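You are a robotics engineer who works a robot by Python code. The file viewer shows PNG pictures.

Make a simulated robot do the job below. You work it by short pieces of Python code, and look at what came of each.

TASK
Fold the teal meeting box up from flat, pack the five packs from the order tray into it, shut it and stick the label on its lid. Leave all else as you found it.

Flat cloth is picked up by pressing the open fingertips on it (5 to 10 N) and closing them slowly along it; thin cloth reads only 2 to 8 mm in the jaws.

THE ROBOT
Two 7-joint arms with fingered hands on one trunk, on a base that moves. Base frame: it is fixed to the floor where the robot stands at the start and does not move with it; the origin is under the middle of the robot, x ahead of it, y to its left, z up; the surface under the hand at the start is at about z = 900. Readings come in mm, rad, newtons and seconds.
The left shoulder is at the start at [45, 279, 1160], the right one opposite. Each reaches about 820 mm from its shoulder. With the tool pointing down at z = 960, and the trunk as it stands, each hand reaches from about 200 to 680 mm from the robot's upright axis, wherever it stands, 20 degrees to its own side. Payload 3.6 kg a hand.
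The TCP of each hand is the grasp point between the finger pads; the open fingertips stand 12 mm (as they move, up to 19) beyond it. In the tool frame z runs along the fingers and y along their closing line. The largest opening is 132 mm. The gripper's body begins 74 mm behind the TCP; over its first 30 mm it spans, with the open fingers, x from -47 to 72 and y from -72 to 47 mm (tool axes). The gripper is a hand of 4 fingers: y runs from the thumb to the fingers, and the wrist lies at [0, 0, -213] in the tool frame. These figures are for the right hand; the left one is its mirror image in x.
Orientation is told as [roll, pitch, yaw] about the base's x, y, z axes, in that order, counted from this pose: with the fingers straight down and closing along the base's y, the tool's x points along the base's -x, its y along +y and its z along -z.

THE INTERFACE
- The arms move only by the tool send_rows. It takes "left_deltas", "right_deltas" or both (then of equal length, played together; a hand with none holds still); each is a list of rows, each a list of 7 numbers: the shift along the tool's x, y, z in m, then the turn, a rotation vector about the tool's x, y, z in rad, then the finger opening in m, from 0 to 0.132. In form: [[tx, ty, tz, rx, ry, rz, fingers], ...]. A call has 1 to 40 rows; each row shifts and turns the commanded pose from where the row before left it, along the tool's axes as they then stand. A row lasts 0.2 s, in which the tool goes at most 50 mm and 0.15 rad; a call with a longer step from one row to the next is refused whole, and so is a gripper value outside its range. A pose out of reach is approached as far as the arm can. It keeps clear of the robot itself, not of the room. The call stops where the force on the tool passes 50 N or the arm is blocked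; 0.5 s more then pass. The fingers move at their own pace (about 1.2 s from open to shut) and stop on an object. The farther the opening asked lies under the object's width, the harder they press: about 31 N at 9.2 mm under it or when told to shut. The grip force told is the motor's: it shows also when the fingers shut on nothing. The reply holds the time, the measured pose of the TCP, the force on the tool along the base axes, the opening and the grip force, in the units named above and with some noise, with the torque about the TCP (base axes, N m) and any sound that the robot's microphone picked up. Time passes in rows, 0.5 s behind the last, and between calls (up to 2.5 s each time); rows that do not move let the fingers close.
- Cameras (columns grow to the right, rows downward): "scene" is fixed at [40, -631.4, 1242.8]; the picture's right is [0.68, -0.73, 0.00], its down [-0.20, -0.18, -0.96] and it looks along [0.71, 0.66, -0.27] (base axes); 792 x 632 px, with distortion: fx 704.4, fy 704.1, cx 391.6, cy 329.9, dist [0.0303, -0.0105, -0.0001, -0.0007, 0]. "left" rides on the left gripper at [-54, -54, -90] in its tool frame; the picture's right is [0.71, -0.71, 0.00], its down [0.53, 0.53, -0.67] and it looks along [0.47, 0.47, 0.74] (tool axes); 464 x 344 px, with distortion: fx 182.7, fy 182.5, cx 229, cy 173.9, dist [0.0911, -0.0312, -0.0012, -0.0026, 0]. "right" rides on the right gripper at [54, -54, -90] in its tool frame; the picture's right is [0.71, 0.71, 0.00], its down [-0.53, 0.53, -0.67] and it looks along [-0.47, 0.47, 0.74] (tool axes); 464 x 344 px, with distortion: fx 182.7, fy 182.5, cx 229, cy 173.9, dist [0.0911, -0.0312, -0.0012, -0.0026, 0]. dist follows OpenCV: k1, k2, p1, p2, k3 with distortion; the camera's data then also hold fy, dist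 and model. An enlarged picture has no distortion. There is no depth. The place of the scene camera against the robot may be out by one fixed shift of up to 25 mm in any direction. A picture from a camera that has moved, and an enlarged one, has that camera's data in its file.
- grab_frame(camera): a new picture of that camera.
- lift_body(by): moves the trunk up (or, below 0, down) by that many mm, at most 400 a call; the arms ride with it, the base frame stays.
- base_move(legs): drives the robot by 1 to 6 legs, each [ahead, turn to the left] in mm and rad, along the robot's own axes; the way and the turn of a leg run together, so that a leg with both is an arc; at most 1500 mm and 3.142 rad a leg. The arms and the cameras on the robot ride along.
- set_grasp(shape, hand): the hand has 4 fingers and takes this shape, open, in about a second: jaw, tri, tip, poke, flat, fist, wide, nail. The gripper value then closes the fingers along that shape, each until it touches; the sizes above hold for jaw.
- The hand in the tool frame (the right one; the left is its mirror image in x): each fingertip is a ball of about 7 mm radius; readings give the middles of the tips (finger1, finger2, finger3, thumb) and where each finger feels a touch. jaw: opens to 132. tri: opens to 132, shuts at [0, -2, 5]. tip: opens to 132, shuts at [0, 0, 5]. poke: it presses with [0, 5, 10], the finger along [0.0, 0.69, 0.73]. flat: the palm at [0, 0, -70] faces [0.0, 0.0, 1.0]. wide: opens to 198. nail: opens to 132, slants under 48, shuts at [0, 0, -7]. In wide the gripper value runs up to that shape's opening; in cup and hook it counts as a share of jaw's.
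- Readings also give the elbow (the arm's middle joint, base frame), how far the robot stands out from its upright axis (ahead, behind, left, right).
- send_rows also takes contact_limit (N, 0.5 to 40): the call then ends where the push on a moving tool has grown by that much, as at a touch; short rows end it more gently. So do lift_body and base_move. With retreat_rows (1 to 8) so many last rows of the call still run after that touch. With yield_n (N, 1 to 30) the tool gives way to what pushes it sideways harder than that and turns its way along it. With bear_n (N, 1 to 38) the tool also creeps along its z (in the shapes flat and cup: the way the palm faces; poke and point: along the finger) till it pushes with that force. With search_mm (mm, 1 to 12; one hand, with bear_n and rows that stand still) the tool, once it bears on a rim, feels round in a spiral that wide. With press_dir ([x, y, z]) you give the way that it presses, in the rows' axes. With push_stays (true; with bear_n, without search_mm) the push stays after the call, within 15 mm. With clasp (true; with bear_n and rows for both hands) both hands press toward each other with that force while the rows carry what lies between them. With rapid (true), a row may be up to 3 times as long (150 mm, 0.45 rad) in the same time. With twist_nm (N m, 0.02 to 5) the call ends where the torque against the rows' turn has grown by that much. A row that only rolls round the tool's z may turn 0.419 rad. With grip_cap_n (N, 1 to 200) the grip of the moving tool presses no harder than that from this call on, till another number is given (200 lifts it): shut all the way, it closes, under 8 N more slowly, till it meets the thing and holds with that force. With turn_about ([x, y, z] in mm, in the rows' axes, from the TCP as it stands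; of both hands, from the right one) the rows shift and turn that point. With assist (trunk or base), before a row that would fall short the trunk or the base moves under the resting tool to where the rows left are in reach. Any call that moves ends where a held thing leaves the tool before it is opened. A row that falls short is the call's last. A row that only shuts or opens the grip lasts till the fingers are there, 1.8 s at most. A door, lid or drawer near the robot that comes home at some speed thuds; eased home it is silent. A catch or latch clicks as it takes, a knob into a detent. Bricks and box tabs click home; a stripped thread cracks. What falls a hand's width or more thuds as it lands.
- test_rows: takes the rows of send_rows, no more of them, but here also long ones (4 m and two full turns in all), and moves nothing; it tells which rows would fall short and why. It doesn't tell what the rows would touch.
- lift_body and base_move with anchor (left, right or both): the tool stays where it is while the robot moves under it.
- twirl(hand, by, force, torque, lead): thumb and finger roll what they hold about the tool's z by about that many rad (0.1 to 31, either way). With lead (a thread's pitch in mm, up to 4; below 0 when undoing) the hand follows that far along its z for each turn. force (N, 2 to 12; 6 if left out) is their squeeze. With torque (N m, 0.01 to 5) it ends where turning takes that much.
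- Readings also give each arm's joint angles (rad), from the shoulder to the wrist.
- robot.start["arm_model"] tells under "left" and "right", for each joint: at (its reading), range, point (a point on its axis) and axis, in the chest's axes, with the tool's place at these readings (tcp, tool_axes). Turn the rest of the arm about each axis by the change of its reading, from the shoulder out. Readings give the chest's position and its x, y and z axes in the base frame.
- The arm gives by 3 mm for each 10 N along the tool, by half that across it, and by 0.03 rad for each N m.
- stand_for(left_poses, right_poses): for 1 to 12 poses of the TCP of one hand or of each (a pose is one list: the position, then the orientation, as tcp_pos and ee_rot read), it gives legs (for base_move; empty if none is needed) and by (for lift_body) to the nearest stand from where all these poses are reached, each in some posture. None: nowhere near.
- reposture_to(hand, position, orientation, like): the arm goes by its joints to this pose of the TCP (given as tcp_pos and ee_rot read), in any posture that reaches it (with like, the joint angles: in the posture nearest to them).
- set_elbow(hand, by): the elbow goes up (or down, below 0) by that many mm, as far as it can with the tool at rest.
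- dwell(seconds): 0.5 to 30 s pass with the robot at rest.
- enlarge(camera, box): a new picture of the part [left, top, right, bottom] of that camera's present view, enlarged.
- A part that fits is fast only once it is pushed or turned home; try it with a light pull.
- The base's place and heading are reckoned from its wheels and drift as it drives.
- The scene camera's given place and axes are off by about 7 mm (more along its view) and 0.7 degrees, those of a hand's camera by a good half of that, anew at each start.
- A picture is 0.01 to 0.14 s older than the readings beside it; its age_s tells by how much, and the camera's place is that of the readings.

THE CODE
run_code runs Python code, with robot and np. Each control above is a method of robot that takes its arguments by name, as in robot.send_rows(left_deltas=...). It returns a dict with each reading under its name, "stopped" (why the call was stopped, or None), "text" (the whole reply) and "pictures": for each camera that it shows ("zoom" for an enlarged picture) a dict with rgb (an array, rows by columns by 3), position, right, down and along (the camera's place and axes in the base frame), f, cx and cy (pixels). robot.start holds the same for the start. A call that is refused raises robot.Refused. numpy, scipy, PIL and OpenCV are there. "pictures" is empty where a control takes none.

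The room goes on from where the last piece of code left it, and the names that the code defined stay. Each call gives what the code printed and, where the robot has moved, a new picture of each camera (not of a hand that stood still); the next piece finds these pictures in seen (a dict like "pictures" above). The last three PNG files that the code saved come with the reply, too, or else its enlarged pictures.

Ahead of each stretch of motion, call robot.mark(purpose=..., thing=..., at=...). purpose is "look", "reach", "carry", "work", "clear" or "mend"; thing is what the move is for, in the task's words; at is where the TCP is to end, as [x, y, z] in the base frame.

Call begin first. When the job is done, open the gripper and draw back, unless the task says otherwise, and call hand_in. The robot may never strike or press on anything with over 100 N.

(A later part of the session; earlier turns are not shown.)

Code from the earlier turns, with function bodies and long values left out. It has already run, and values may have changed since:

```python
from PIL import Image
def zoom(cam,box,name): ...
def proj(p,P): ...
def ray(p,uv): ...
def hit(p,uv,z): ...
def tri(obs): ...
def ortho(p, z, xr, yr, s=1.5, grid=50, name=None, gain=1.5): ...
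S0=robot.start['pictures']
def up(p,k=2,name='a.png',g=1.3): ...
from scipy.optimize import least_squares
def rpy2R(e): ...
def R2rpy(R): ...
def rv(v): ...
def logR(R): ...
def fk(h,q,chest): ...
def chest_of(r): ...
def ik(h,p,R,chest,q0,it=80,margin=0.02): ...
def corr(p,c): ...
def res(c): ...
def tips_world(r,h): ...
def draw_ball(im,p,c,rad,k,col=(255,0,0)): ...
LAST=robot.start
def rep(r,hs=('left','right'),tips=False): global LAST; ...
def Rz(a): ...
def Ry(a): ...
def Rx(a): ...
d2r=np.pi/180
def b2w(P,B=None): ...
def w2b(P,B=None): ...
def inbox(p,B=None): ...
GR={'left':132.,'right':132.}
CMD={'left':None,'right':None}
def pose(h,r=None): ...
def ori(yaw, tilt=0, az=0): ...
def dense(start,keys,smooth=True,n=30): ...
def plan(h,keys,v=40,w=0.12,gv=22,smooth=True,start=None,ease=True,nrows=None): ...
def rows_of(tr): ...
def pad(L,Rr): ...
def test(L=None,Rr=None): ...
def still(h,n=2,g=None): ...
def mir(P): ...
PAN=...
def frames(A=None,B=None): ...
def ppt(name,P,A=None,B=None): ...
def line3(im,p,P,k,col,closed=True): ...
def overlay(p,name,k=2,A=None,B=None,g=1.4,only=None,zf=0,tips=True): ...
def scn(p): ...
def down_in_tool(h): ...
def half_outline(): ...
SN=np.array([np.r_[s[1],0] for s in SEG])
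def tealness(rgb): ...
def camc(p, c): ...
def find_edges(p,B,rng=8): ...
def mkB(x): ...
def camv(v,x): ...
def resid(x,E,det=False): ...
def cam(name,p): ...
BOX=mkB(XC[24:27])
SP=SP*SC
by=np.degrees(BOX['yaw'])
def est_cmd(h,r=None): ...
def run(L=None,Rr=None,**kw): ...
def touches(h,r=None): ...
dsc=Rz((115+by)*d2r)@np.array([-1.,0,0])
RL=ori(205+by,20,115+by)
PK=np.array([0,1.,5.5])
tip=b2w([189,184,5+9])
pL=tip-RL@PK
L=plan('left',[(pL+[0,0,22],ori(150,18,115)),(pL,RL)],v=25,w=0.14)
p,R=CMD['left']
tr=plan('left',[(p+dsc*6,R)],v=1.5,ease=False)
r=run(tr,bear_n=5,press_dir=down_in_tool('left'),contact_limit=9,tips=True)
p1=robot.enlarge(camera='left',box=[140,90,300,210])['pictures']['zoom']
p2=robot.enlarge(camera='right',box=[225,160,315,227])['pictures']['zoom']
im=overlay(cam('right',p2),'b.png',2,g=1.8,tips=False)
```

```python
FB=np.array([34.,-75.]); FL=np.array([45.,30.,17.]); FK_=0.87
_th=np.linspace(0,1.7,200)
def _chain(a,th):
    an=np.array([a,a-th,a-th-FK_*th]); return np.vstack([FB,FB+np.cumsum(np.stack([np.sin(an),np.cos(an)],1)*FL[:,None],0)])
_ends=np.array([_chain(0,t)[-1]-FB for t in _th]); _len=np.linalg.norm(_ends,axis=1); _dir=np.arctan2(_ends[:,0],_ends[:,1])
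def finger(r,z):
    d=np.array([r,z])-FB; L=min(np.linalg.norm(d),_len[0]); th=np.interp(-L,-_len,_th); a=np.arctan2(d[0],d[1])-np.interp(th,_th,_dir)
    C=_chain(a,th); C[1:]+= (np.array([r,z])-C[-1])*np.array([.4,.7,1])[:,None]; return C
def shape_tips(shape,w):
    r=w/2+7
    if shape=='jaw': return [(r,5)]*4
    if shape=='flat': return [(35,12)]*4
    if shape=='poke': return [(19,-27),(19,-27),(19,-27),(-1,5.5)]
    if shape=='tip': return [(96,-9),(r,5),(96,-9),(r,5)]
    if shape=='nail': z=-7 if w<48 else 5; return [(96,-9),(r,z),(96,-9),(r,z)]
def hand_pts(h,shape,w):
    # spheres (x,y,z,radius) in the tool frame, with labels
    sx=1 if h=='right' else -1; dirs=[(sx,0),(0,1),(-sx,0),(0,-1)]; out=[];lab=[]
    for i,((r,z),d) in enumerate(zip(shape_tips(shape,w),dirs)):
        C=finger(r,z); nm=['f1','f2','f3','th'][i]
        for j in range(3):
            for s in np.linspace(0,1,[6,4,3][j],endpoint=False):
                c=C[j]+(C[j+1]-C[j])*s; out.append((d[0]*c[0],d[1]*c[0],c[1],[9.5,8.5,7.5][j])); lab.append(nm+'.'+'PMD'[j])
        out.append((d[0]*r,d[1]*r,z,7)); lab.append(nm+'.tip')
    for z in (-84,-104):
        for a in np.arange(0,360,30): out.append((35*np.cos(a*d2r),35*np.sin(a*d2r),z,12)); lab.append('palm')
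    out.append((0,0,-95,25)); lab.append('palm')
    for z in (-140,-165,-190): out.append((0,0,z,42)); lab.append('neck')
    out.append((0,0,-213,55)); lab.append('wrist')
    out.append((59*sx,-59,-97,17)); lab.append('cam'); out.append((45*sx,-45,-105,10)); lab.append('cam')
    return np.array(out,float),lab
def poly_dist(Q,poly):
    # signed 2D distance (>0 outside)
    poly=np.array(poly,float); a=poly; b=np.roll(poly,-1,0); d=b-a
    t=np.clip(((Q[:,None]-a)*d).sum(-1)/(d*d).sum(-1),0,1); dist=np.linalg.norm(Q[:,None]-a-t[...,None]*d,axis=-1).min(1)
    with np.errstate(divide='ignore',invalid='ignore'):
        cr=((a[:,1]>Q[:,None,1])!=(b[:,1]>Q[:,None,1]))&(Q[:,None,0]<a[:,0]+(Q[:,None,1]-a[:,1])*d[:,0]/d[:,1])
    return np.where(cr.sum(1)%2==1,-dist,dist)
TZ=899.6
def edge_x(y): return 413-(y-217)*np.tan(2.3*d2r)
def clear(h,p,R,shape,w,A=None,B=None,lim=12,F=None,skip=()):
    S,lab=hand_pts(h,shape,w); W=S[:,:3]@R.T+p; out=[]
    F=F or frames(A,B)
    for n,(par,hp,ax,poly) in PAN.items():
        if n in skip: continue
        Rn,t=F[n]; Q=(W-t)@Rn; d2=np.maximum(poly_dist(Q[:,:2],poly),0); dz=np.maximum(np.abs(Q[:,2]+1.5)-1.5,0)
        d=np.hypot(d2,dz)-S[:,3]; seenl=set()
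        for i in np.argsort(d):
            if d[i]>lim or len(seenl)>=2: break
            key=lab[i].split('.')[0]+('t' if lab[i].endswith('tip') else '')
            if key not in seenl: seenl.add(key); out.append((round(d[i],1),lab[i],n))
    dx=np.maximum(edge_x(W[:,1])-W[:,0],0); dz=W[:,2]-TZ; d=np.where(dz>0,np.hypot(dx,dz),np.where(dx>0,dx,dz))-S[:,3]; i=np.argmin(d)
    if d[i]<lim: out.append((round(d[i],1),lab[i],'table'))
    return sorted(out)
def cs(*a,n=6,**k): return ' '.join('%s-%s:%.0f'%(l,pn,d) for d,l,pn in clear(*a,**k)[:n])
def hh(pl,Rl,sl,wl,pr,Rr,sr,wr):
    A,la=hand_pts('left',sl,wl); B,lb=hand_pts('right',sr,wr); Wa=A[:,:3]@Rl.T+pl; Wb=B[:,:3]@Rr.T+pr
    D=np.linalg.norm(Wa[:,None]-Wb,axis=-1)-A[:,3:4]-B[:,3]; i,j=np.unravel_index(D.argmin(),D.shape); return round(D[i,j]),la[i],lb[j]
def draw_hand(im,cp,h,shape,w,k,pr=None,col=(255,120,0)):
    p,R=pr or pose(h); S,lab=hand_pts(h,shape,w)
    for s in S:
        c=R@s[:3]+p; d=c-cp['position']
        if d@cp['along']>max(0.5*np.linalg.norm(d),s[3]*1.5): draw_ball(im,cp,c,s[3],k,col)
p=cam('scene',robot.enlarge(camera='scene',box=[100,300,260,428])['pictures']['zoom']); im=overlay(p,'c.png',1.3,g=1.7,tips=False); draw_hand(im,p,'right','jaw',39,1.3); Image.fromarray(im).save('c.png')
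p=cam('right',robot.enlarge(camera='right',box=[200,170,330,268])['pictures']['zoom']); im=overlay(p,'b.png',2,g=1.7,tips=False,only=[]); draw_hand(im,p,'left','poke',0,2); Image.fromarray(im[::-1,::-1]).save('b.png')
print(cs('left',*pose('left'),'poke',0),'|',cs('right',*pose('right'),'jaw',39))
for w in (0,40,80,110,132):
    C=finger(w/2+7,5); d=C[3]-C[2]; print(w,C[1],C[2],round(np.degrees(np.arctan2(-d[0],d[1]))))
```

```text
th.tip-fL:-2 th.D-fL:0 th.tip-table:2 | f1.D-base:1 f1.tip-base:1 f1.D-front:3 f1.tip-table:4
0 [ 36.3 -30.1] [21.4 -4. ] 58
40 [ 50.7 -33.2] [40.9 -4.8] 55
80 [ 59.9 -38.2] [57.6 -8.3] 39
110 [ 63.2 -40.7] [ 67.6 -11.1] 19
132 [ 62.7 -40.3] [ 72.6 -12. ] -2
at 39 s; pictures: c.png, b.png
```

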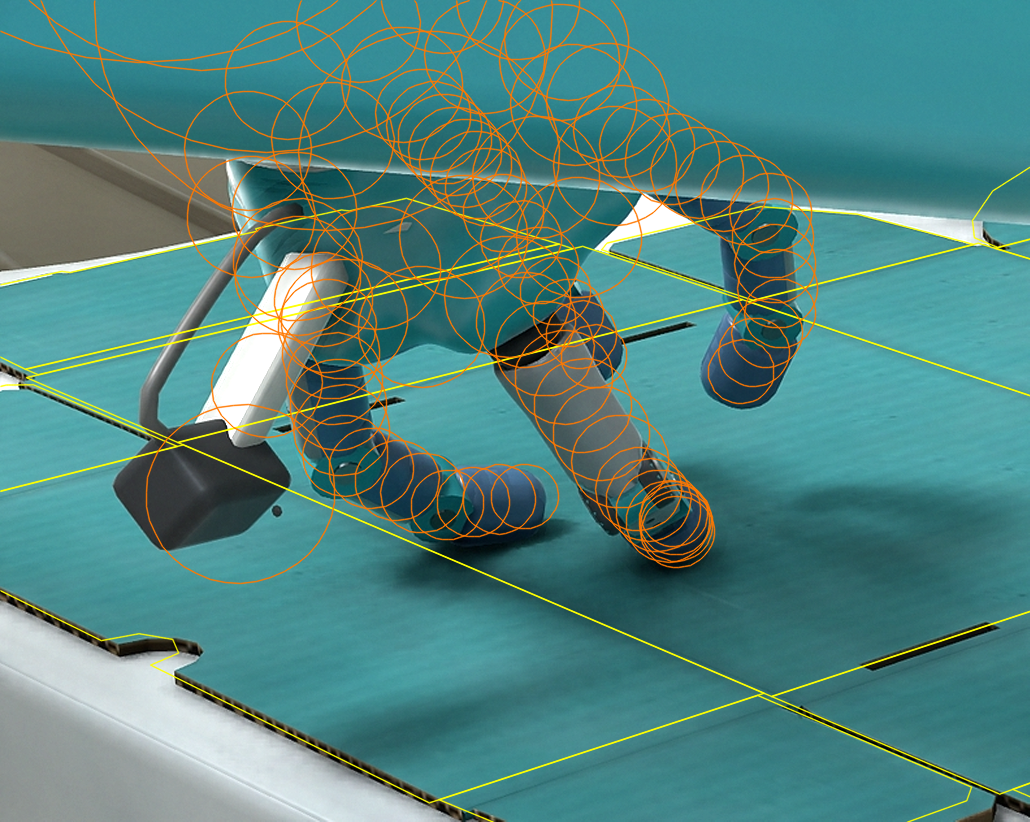

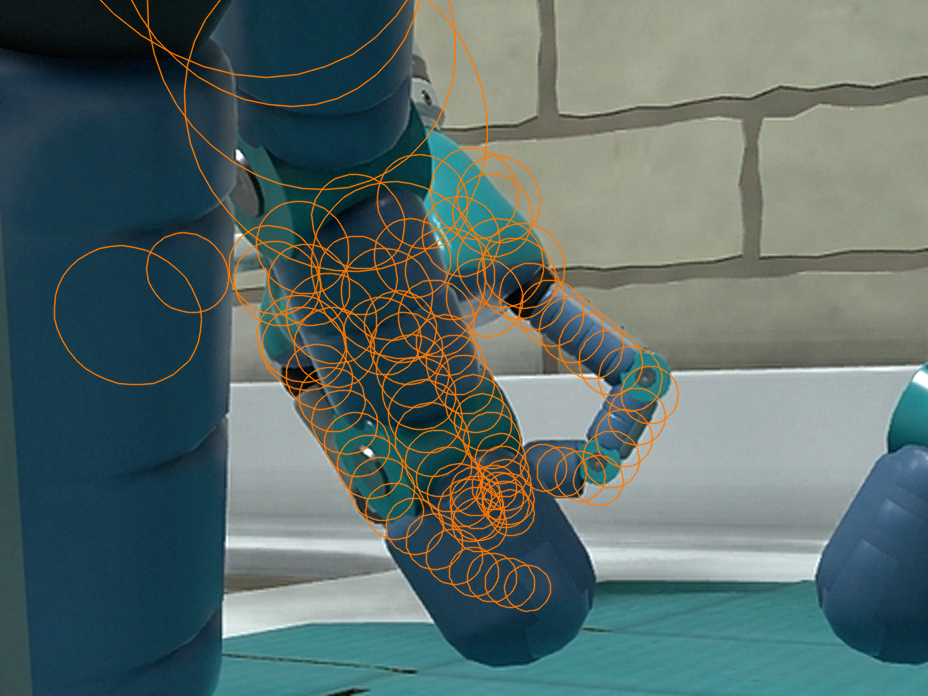

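```python
def unit(v): v=np.array(v,float); return v/np.linalg.norm(v)
def Rdir(h,z,camdir):
    z=unit(z); c=unit(np.array(camdir,float)-z*(np.array(camdir,float)@z)); sx=1 if h=='right' else -1
    ct=np.array([sx,-1,0])/np.sqrt(2); zt=np.array([0,0,1.])
    return np.stack([c,np.cross(z,c),z],1)@np.stack([ct,np.cross(zt,ct),zt],1).T
def Rthumb(z,thdir):
    # thumb (-y) toward thdir
    z=unit(z); y=-unit(np.array(thdir,float)-z*(np.array(thdir,float)@z)); return np.stack([np.cross(y,z),y,z],1)
def iktraj(h,tr,chest=None,q0=None,every=1,show=True):
    chest=chest or chest_of(LAST); q=np.array(q0 if q0 is not None else LAST[h+'_joint angles'])
    for i,k in enumerate(tr):
        q,e1,e2=ik(h,k[0],k[1],chest,q); el=fk(h,q,chest)[2][3]
        if show and (i%every==0 or i==len(tr)-1 or e1>1): print(i,np.round(q,2).tolist(),'el',el.round(),'err %.0f %.2f'%(e1,e2))
    return q
B2=dict(c=np.array([454.,221,903]),yaw=BOX['yaw'])
ch=chest_of(LAST); ch2=(ch[0]+[-65,0,0],ch[1])
def fork(phi,a,pit,r=138,v=100,camd=(0,0,1),B=None,lift=0):
    B=B or BOX; Rl,t=frames({'back':phi,'lid':0},B)['lid']
    z=np.array([np.sin(a*d2r)*np.cos(pit*d2r),-np.cos(a*d2r)*np.cos(pit*d2r),-np.sin(pit*d2r)])
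    R=Rdir('left',z,camd); low=np.array([0,0,12.])-np.array([-1,-1,0])/np.sqrt(2)*0
    dn=R.T@np.array([0,0,-1.]); dn[2]=0; low=np.array([0,0,12.])+24.7*unit(dn)
    P=np.array([77+r,v,-3-7+lift])-R@low
    return Rl@P+t,Rl@R
for camd in ((0,0,1),(1,0,0)):
    ks=[fork(f,a,10,camd=camd,B=B2) for f,a in ((20,15),(45,10),(70,0),(90,-5),(110,-10),(128,-10))]
    p,R=pose('left'); tr=plan('left',ks,start=(p+[-65,0,50],R,0))
    print(camd); iktraj('left',tr,ch2,every=5)
    for k,f in zip(ks,(20,45,70,90,110,128)): print(f,k[0],cs('left',*k,'flat',0,{'back':f},B2))
```

```text
(0, 0, 1)
0 [1.34, 0.61, -0.92, 0.98, -1.68, 1.43, 2.61] el [ 416.  584. 1127.] err 0 0.00
5 [1.33, 0.52, -0.78, 0.7, -1.47, 1.47, 2.76] el [ 420.  561. 1116.] err 0 0.00
10 [1.33, 0.65, -1.2, 0.75, -0.71, 1.23, 2.98] el [ 412.  595. 1119.] err 0 0.00
15 [1.33, 0.82, -1.59, 1.09, 0.09, 0.88, 2.98] el [ 393.  644. 1130.] err 0 0.00
20 [1.12, 0.94, -1.4, 1.42, 0.36, 0.61, 2.85] el [ 357.  690. 1094.] err 0 0.00
25 [1.08, 1.1, -1.26, 1.7, 0.2, 0.55, 2.46] el [ 328.  726. 1112.] err 0 0.00
30 [0.94, 1.24, -1.12, 2.04, -0.0, 0.37, 2.05] el [ 287.  760. 1115.] err 0 0.00
35 [0.52, 1.21, -0.87, 2.28, -0.27, 0.2, 1.53] el [ 226.  776. 1052.] err 0 0.00
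36 [0.47, 1.19, -0.84, 2.28, -0.3, 0.21, 1.47] el [ 217.  776. 1041.] err 0 0.00
20 [649.9 333.3 964.9] f2.P-fL:-9 f3.P-fL:-4 f2.tip-lid:0 f3.tip-lid:0
45 [ 612.2  332.5 1010.9] f2.P-fL:-10 f3.P-fL:-4 f2.tip-lid:0 f3.tip-lid:0
70 [ 558.5  331.2 1037.4] f2.P-fL:-10 f3.P-fL:-4 f2.tip-lid:0 f3.tip-lid:0
90 [ 510.2  330.  1040.3] f2.P-fL:-10 f3.P-fL:-5 f2.tip-lid:0 f3.tip-lid:0
110 [ 463.6  328.7 1026.4] f2.P-fL:-10 f3.P-fL:-6 f2.tip-lid:0 f3.tip-lid:0
128 [ 428.2  327.8 1000.3] f2.P-fL:-10 f3.P-fL:-6 f2.tip-lid:0 f3.tip-lid:0
(1, 0, 0)
0 [1.34, 0.61, -0.92, 0.98, -1.68, 1.43, 2.61] el [ 416.  584. 1127.] err 0 0.00
5 [1.24, 0.74, -0.97, 1.39, -1.91, 1.17, 2.48] el [ 398.  628. 1111.] err 0 0.00
10 [1.12, 0.84, -1.02, 1.65, -2.22, 0.85, 2.27] el [ 373.  666. 1090.] err 0 0.00
15 [1.01, 0.91, -1.08, 1.72, -2.48, 0.42, 1.97] el [ 349.  692. 1073.] err 0 0.00
20 [1.03, 0.95, -1.23, 1.6, -2.68, -0.11, 1.68] el [ 344.  699. 1078.] err 0 0.00
25 [1.11, 0.92, -1.37, 1.38, -2.84, -0.6, 1.38] el [ 358.  686. 1088.] err 0 0.00
30 [1.12, 1.09, -1.32, 1.67, -2.84, -0.57, 0.84] el [ 334.  722. 1118.] err 0 0.00
35 [1.09, 1.27, -1.31, 2.02, -2.84, -0.4, 0.25] el [ 297.  756. 1143.] err 0 0.00
40 [0.65, 1.27, -1.03, 2.28, -2.84, -0.2, -0.56] el [ 239.  779. 1079.] err 0 0.00
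41 [0.6, 1.25, -1.01, 2.29, -2.84, -0.21, -0.65] el [ 233.  779. 1070.] err 0 0.00
20 [649.9 333.3 964.9] f1.P-fL:-9 f2.P-fL:-3 f1.tip-lid:-1 f1.D-lid:1
45 [ 612.2  332.5 1010.9] f1.P-fL:-10 f2.P-fL:-3 f1.tip-lid:-1 f1.D-lid:0
70 [ 558.5  331.2 1037.4] f1.P-fL:-10 f2.P-fL:-4 f1.tip-lid:0 f2.tip-lid:0
90 [ 510.2  330.  1040.3] f1.P-fL:-10 f2.P-fL:-5 f2.tip-lid:-0 f2.D-lid:0
110 [ 463.6  328.7 1026.4] f1.P-fL:-10 f2.P-fL:-6 f2.tip-lid:-1 f2.D-lid:0
128 [ 428.2  327.8 1000.3] f1.P-fL:-10 f2.P-fL:-6 f2.tip-lid:-1 f2.D-lid:0
at 39 s; pictures: none, as the robot has not moved
```

```python
sc=cam('scene',S0['scene'])
print('tap base',hit(sc,(157,286),885),hit(sc,(157,286),900))
print('sheet bottom left/right',hit(sc,(408,398),900),hit(sc,(590,470),900),hit(sc,(785,520),900))
print('tray corners',[hit(sc,uv,918) for uv in ((272,466),(466,566),(578,476))])
print('wall/backsplash',hit(sc,(300,288),900),hit(sc,(430,312),900))
p2=robot.enlarge(camera='right',box=[330,150,464,260])['pictures']['zoom']; Image.fromarray(up(p2,2,'b.png',1.6)[::-1,::-1]).save('b.png')
p3=robot.enlarge(camera='scene',box=[0,150,260,358])['pictures']['zoom']; up(p3,1.2,'a.png');
```

```text
tap base [867. 928. 885.] [832.  861.8 900. ]
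sheet bottom left/right [698.3 -40.9 900. ] [ 674.9 -318.8  900. ] [ 707.4 -494.2  900. ]
tray corners [array([ 429.5, -100.8,  918. ]), array([ 428.4, -345.6,  918. ]), array([ 621.6, -333.3,  918. ])]
wall/backsplash [1046.3  608.2  900. ] [1079.3  245.7  900. ]
at 39 s; pictures: b.png, a.png
```

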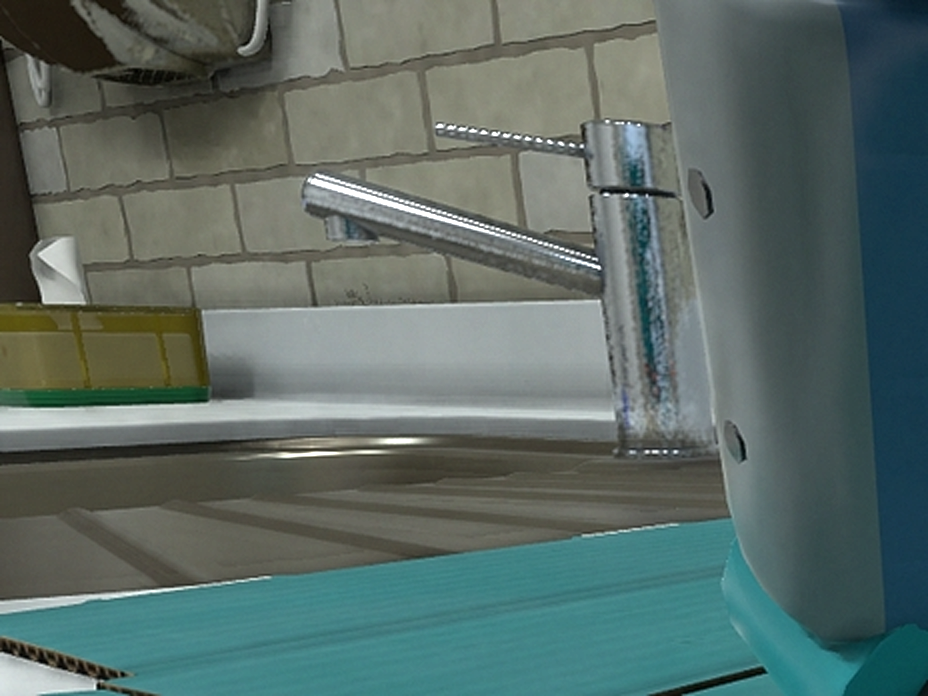

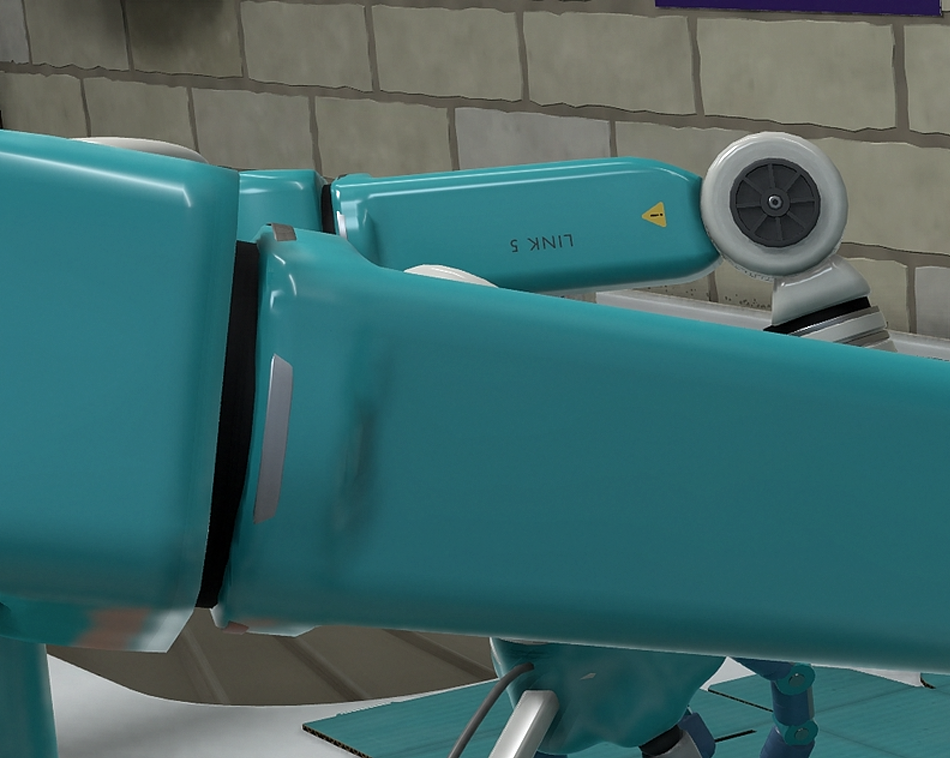

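```python
robot.mark(purpose='reach',thing='teal meeting box',at=[561,220,915])
pl,Rl=pose('left'); pr,Rr_=pose('right')
kW=fork(17,15,0,B=B2); pW=kW[0]+[65-15,105,25]; print(pW)
L=plan('left',[(pl+[-4,10,25],Rl),(pW+[10,0,10],Rdir('left',[0.2,-0.85,-0.45],[0.0,-0.6,1])),(pW,kW[1])],v=30,w=0.13)
RD=ori(-45+by); pD=b2w([-14,0,12+10])
Rr=plan('right',[(pr+[0,0,14],Rr_,40),(pD+[-6,-2,28],ori(-33,17,205),85),(pD,RD,126)],v=14,w=0.07,gv=12)
test(L,Rr)
for k in Rr[1::2]: print(cs('right',k[0],k[1],'jaw',k[2]),end=' | ')
print()
for k in L[1::2]: print(cs('left',k[0],k[1],'poke',k[2],lim=25,n=2),end=' | ')
```

```text
[702.3 442.7 981.5]
left hand would fall short: row 16, 17, 18 (row 16: joint 3, 7 at its end (1 is at the shoulder); short by 2.0 mm and 0.122 rad; another posture of the arm reaches the last pose; with assist the robot looks for a place from which the rows are in reach)
left fingertips at the last pose, as now bent (base frame): [[706.0, 472.0, 994.0], [713.0, 472.0, 969.0], [688.0, 464.0, 960.0], [704.0, 436.0, 981.0]]
right fingertips at the last pose, as now bent (base frame): [[541.0, 238.0, 917.0], [579.0, 239.0, 917.0], [580.0, 202.0, 917.0], [543.0, 201.0, 917.0]]
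f1.tip-base:4 f1.D-base:4 f1.D-front:6 f1.tip-table:7 |  |  |  |  |  |  | 
th.tip-fL:11 th.D-fL:13 |  |  |  |  |  |  |  |  |  |  | wrist-table:11 |
at 39 s; pictures: scene
```

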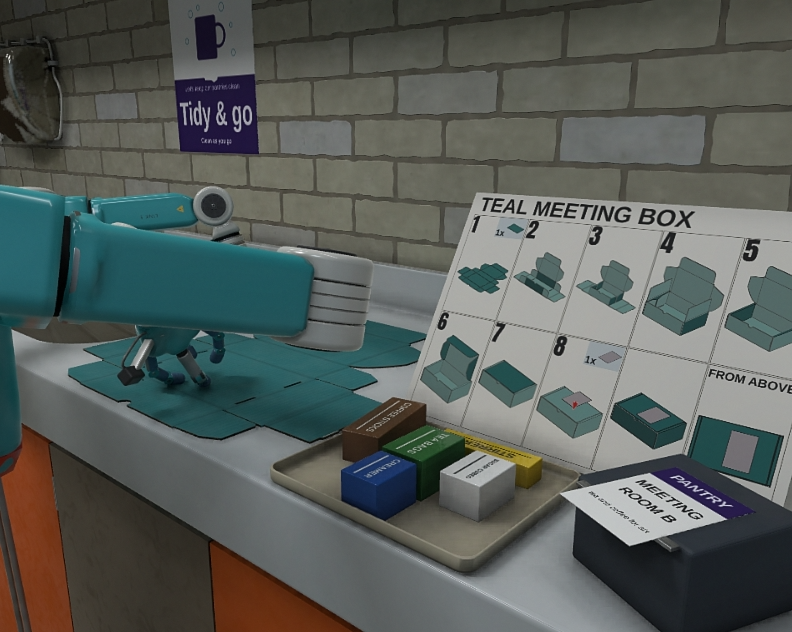

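```python
def fork(phi,a,pit=0,r=145,v=105,camd=(-1,0,1),B=None,lift=0):
    B=B or BOX; Rl,t=frames({'back':phi,'lid':0},B)['lid']
    z=np.array([np.sin(a*d2r)*np.cos(pit*d2r),-np.cos(a*d2r)*np.cos(pit*d2r),-np.sin(pit*d2r)])
    cd=Rz(a*d2r)@np.array(camd,float); R=Rdir('left',z,cd)
    T=np.array([[35,0,12],[0,35,12],[-35,0,12],[0,-35,12.]]); low=T[np.argmin((T@R.T)[:,2])]
    P=np.array([77+r,v,-3-8+lift])-R@low
    return Rl@P+t,Rl@R
kW=fork(17,15,0,B=B2); pW=kW[0]+[65-15,105,10]; print(pW)
L=plan('left',[(pl+[-4,10,25],Rl),(pW+[10,0,10],Rdir('left',[0.3,-0.8,-0.5],[-1,-0.5,0.5])),(pW,kW[1])],v=30,w=0.13)
t=test(L,Rr)
if 'every row' in t['text']:
    r=run(L,Rr)
    r=rep(robot.set_grasp(shape='flat',hand='left'),['left'],True); GR['left']=r['left_grip_width']
```

```text
[706.2 447.8 977.4]
every row is in reach
left fingertips at the last pose, as now bent (base frame): [[695.0, 473.0, 992.0], [718.0, 479.0, 979.0], [707.0, 474.0, 954.0], [708.0, 441.0, 976.0]]
right fingertips at the last pose, as now bent (base frame): [[541.0, 238.0, 917.0], [579.0, 239.0, 917.0], [580.0, 202.0, 917.0], [543.0, 201.0, 917.0]]
t 42.7 stopped: None
  left [708.3 447.1 975.2] [ 104.7  -72.9 -178.4] F [ 0.3  0.  -0.9] T [-0.01, -0.02, 0.0] w 0.0 g 0.0 q [0.88, 0.99, -1.06, 1.19, 0.07, 1.01, 2.44]
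  right [559.9 218.7 921.4] [ -0.3   0.3 -43.1] F [ 1.5 -0.1  0.4] T [0.0, 0.0, 0.03] w 126.1 g 0.1 q [1.37, 0.34, -1.1, 1.55, 1.36, -1.72, 0.6]
   | left joints allow a turn about the tool's z of: [6.109, -0.873]
   | right joints allow a turn about the tool's z of: [2.443, -3.491]
   err left [ 2.1 -0.7 -2.2] [ 0.1 -0.1 -0.1]
   err right [-1.4 -1.6 -3.6] [-0.1  0.4  0.4]
t 43.6 stopped: None
  left [708.2 447.  975.3] [ 104.3  -72.9 -178.1] F [ 0.   0.  -0.2] T [0.01, -0.01, -0.02] w 125.9 g 0.1 q [0.88, 0.99, -1.06, 1.19, 0.07, 1.01, 2.44]
    tips [[-18.3, -0.2, 12.3], [0.2, 24.7, 13.5], [18.3, 0.4, 12.3], [-0.4, 21.7, -4.8]]
at 44 s; pictures: scene, right, left
```

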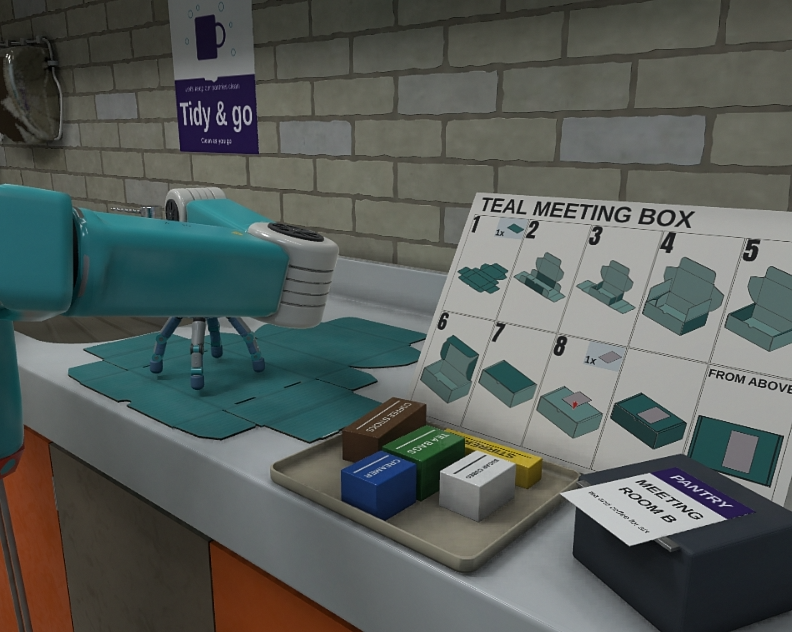

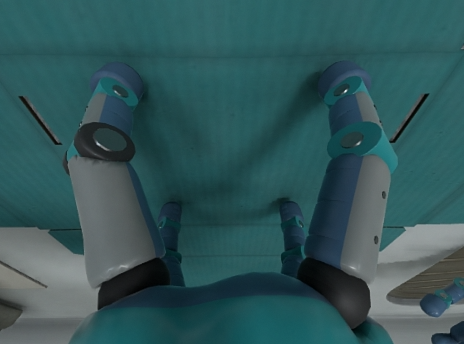

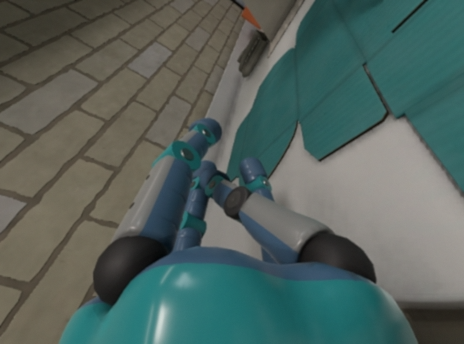

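```python
robot.mark(purpose='work',thing='teal meeting box',at=[560,219,914])
p,R=pose('right')
tr=plan('right',[(p+[0,0,-5],RD)],v=3); tr+=[tr[-1]]*4
r=run(None,tr,bear_n=8,push_stays=True,tips=True)
print(r['left_fingertips'],r['left_grip_width'],touches('right'))
p1=robot.enlarge(camera='left',box=[120,90,360,270])['pictures']['zoom']; overlay(cam('left',p1),'a.png',2,g=1.6);
p2=robot.grab_frame(camera='right')['pictures']['right']; overlay(cam('right',p2),'b.png',2,g=1.6);
```

```text
t 45.3 stopped: None
  right [561.5 220.3 912.5] [  0.1  -0.1 -43.7] F [ 1.2 -0.3  6.5] T [-0.1, 0.15, -0.02] w 125.5 g 0.1 q [1.35, 0.34, -1.11, 1.55, 1.34, -1.71, 0.61]
    tips [[69.5, 0.5, 5.0], [-0.4, 69.6, 5.2], [-70.5, 0.5, 4.9], [-1.0, -69.5, 4.8]]
   | right_touch: [[73.2, -0.5, 10.2], [-0.1, 70.0, 10.9], [-71.9, 0.0, 11.3], [-0.4, -72.7, 10.2]]
   | right joints allow a turn about the tool's z of: [2.443, -3.491]
   err right [ 1.7  1.7 -3.7] [ 0.  -0.1 -0.2]
[[-17.9, 0.0, 13.1], [0.0, 27.8, 13.7], [16.9, -0.3, 11.9], [-0.1, 20.1, -3.4]] 0.0 [array([508.3, 270.5, 902.2]), array([610. , 270.8, 901.7]), array([613.5, 170.6, 901.3]), array([511.6, 167.5, 902.2])]
at 45 s; pictures: scene, right, left, a.png, b.png
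```

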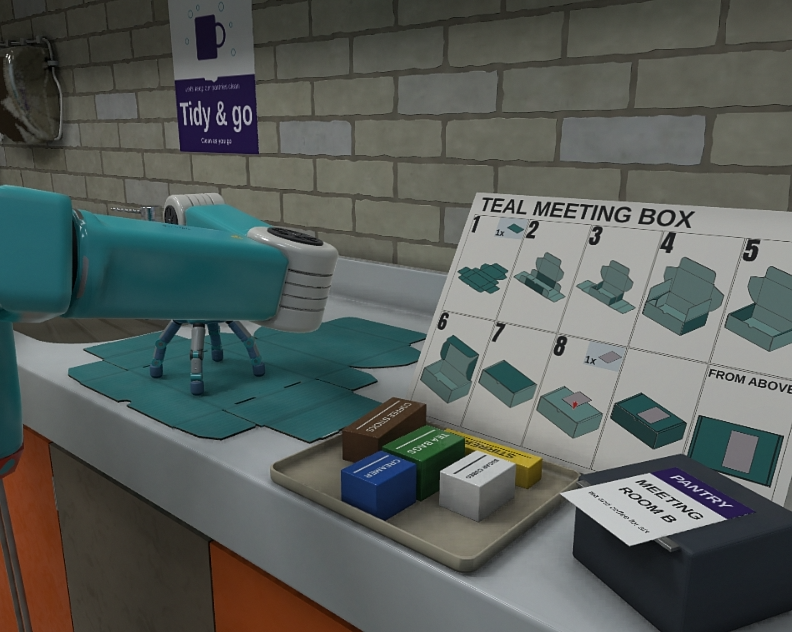

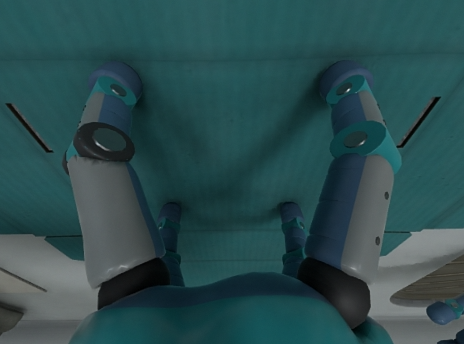

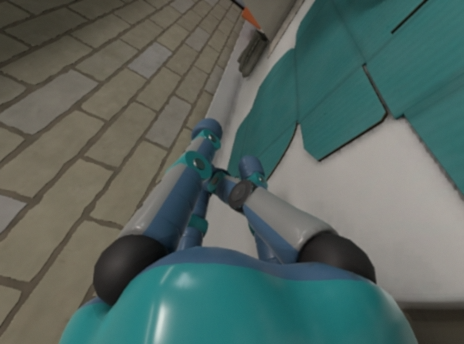

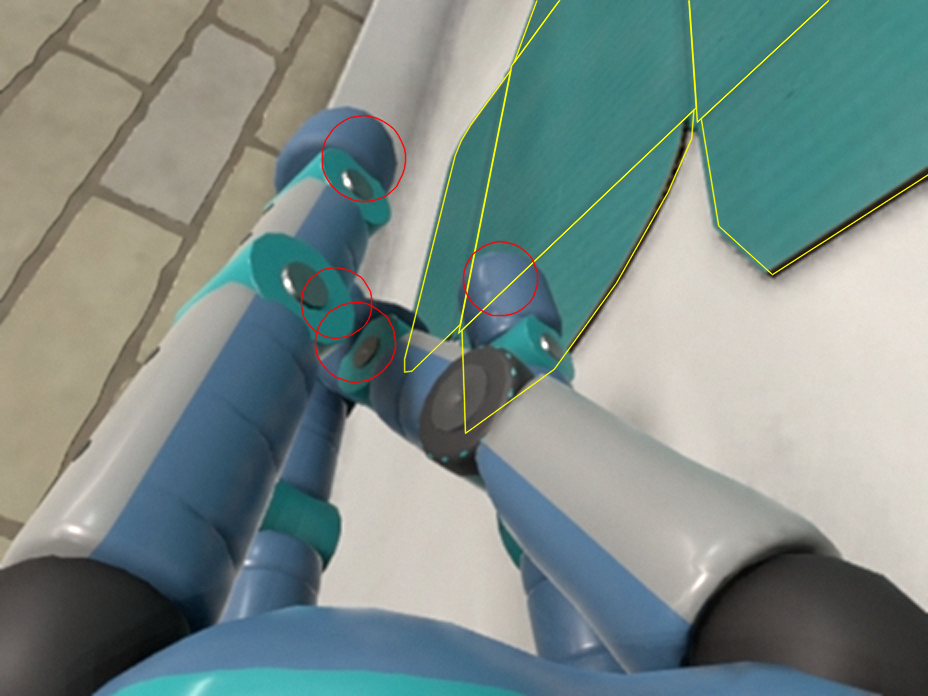

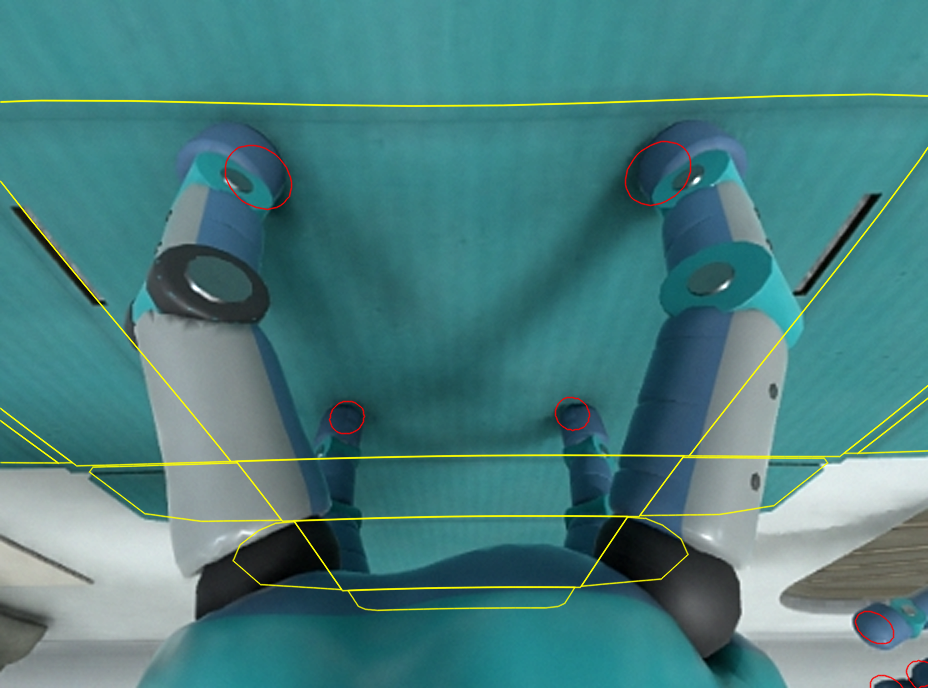

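```python
robot.mark(purpose='work',thing='teal meeting box',at=[505,220,913])
p,R=CMD['right']
tr=plan('right',[(p+[-56,0,0],R)],v=10); tr+=[tr[-1]]*1
r=run(None,tr,bear_n=8,push_stays=True,tips=True)
BOX['c']=BOX['c']+[-56,0,0]; BOX['c'][2]=902.3
p2=r['pictures']['right']; overlay(cam('right',p2),'b.png',2,g=1.6);
```

```text
t 47.4 stopped: None
  right [507.9 219.3 915.2] [ -0.1   0.1 -43.7] F [3.3 1.  8.8] T [-0.26, 0.19, 0.05] w 126.1 g 0.1 q [1.32, 0.35, -1.11, 1.76, 1.34, -1.75, 0.79]
    tips [[69.4, -0.1, 5.5], [-0.4, 69.6, 5.2], [-70.5, 0.5, 4.9], [0.5, -69.4, 6.7]]
   | right_touch: [[68.4, 0.1, 11.1], [-0.3, 70.1, 10.8], [-69.9, 0.3, 11.5], [-0.4, -72.6, 10.9]]
   | right joints allow a turn about the tool's z of: [2.269, -3.84]
   err right [ 2.6 -1.   4.6] [-0.2  0.4 -0. ]
Traceback (most recent call last):
  File "code34", line 7, in <module>
    p2=r['pictures']['right']; overlay(cam('right',p2),'b.png',2,g=1.6);
       ~~~~~~~~~~~~~^^^^^^^^^
KeyError: 'right'
at 47 s; pictures: scene, right
```

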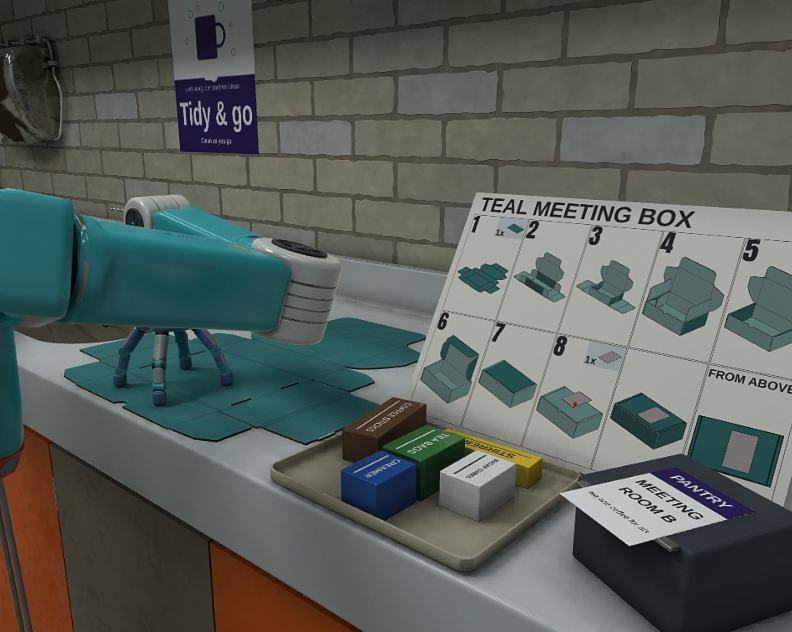

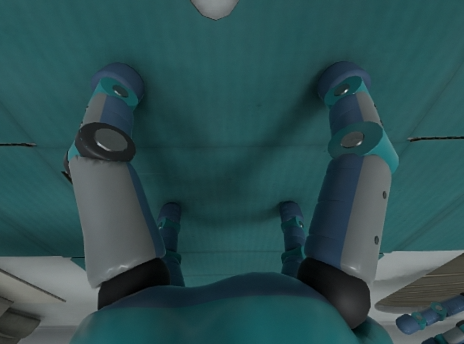

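```python
def grab(c): return cam(c,robot.grab_frame(camera=c)['pictures'][c])
def zm(c,box): return cam(c,robot.enlarge(camera=c,box=[int(b) for b in box])['pictures']['zoom'])
def fitB(pics,B,rgs=(10,7,5),mask=None):
    x=np.array([B['c'][0],B['c'][1],B['yaw']]); z=B['c'][2]
    mk=lambda x: dict(c=np.array([x[0],x[1],z]),yaw=x[2])
    for rg in rgs:
        E=[[e for e in find_edges(p,mk(x),rg) if mask is None or mask(SP[e[0]])] for p in pics]
        def rs(x,det=False):
            out=[]
            for p,e in zip(pics,E):
                if not e: out.append(np.zeros(0)); continue
                Bq=mk(x); idx=[k[0] for k in e]; uv=np.array([k[1] for k in e]); a=proj(p,b2w(SP[idx],Bq)); b=proj(p,b2w(SP[idx]+np.cross(SN[idx],[0,0,1]),Bq)); t=b-a; t/=np.linalg.norm(t,axis=1)[:,None]
                n=np.stack([-t[:,1],t[:,0]],1); pxmm=np.abs(((proj(p,b2w(SP[idx]+SN[idx],Bq))-a)*n).sum(1))
                out.append(((uv-a)*n).sum(1)/np.sqrt(0.5**2+(0.8*pxmm)**2))
            return out if det else np.concatenate(out)
        x=least_squares(rs,x,loss='soft_l1',x_scale=[1,1,.003]).x
    print('fit',x[:2],round(np.degrees(x[2]),2),[(len(o),round(float(np.median(np.abs(o))),2) if len(o) else None) for o in rs(x,True)])
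    return mk(x)
BOX['c']=np.array([570,220.,902.5])
ps=zm('scene',[50,280,440,460]); pl_=zm('left',[220,0,464,190]); pr_=grab('right')
fitB([ps],BOX); fitB([pl_],BOX); BOX=fitB([ps,pl_,pr_],BOX)
overlay(ps,'a.png',1.3); overlay(pr_,'b.png',2); overlay(pl_,'c.png',2);
```

```text
fit [571.7 218.8] 1.91 [(141, 0.29)]
fit [572.9 217.1] 1.83 [(74, 0.16)]
fit [572.1 217.5] 1.75 [(133, 0.44), (83, 0.42), (10, 0.94)]
at 47 s; pictures: a.png, b.png, c.png
```

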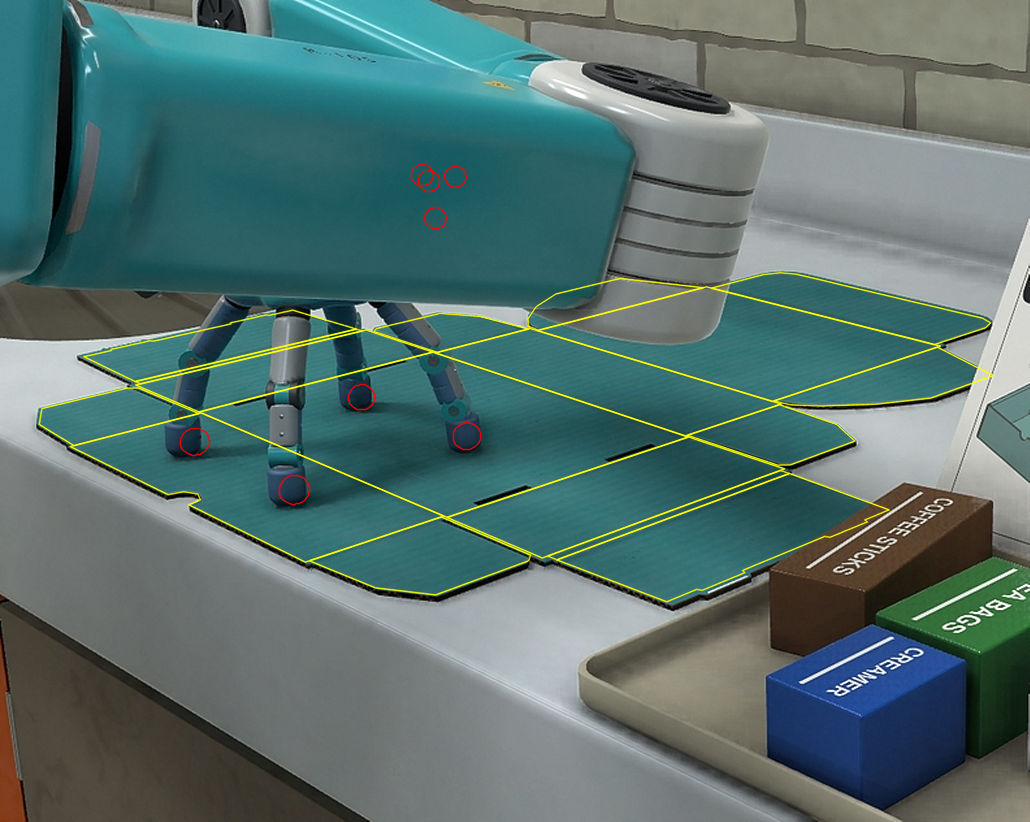

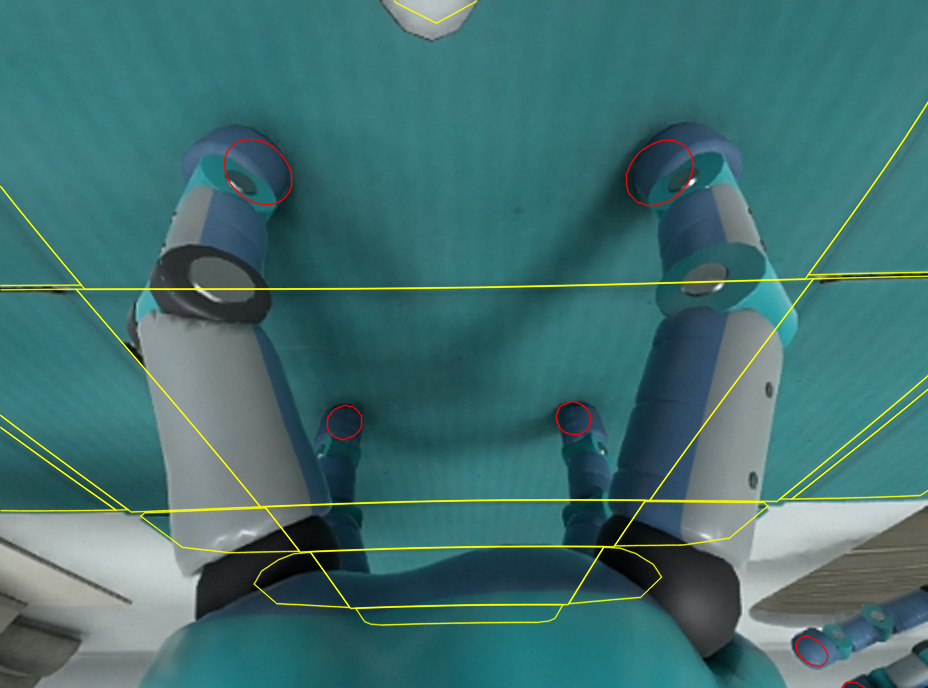

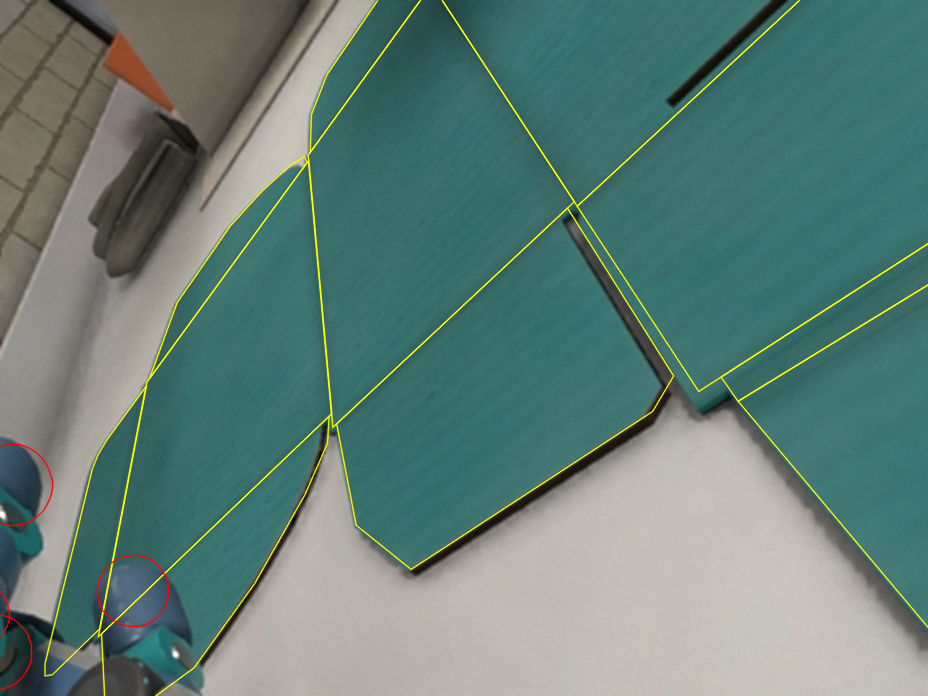

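```python
by=np.degrees(BOX['yaw'])
robot.mark(purpose='reach',thing='teal meeting box',at=[615,52,935])
pr,Rr_=pose('right'); pl,Rl=pose('left')
RHK=ori(-43.5,9,-43.5); F3=np.array([-70.,0,5]); tipR=b2w([74+15,-215,4+12]); pR=tipR-RHK@F3
Rr=plan('right',[(pr+[5,-3,20],Rr_),(pR+[-15,25,18],RHK),(pR,RHK)],v=30)
a_=12*d2r; pt=32*d2r
RLK=Rdir('left',[np.sin(a_)*np.cos(pt),-np.cos(a_)*np.cos(pt),-np.sin(pt)],Rz(a_)@np.array([-1,0,1.])); F3L=np.array([35.,0,12]); tipL=b2w([74+15,215,4+20]); pL=tipL-RLK@F3L
GR['left']=0
L=plan('left',[((pl+pL)/2+[0,0,8],None,132),(pL,RLK,132)],v=14,w=0.07,gv=30)
print(pR,pL,RLK[:,0]); t=test(L,Rr)
print(cs('left',pL,RLK,'flat',0,lim=30),'|',cs('right',pR,RHK,'jaw',126,lim=30))
if 'every row' in t['text']: r=run(L,Rr,tips=True); print(w2b(tips_world(r,'left')),w2b(tips_world(r,'right')))
```

```text
[618.   52.4 934.4] [653.4 426.4 962.4] [-0.   0.5 -0.8]
every row is in reach
left fingertips at the last pose, as now bent (base frame): [[657.0, 407.0, 970.0], [683.0, 419.0, 958.0], [656.0, 425.0, 942.0], [673.0, 433.0, 967.0]]
right fingertips at the last pose, as now bent (base frame): [[566.0, 100.0, 939.0], [664.0, 104.0, 928.0], [666.0, 6.0, 918.0], [568.0, 3.0, 928.0]]
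f3.D-table:20 f3.D-iL:21 f3.tip-iL:22 f3.tip-sL:27 f3.tip-eBL:29 f3.D-sL:30 | f3.tip-table:12 f3.tip-iR:16 f3.D-iR:20 f2.tip-back:20 f2.tip-eBR:20 f3.tip-sR:22
t 50.9 stopped: None
  left [653.1 426.4 962.8] [  7.2 -58.2 -85.8] F [-0.7  1.1 -1. ] T [0.01, 0.02, 0.02] w 0.0 g 0.1 q [1.44, 1.25, -1.72, 1.65, -0.19, 0.63, 3.03]
    tips [[-20.2, -0.2, 13.1], [0.0, 27.8, 13.7], [16.9, -0.3, 11.9], [-0.1, 20.1, -3.4]]
  right [617.9  52.7 934.8] [ -0.5   9.  -43.4] F [ 0.   0.  -0.6] T [0.01, -0.02, -0.03] w 125.5 g 0.0 q [1.24, 0.76, -1.0, 1.55, 1.55, -1.69, 0.19]
    tips [[70.0, -0.3, 4.6], [-0.4, 69.6, 5.2], [-69.0, -0.4, 6.6], [-0.4, -69.9, 4.6]]
   | left joints allow a turn about the tool's z of: [6.283, -0.698]
   | right joints allow a turn about the tool's z of: [2.793, -3.142]
   err left [-0.3 -0.   0.4] [-0.5  0.1  0.7]
   err right [-0.1  0.3  0.4] [-0.3  0.3  0.1]
[[ 89.7 184.6  70.6]
 [117.  198.9  55. ]
 [ 88.6 205.2  39.7]
 [106.6 212.   63.5]] [[  -8.7 -116.9   38.7]
 [  89.8 -116.8   26.6]
 [  87.8 -214.1   15. ]
 [  -9.  -215.3   28.2]]
at 51 s; pictures: scene, right, left
```

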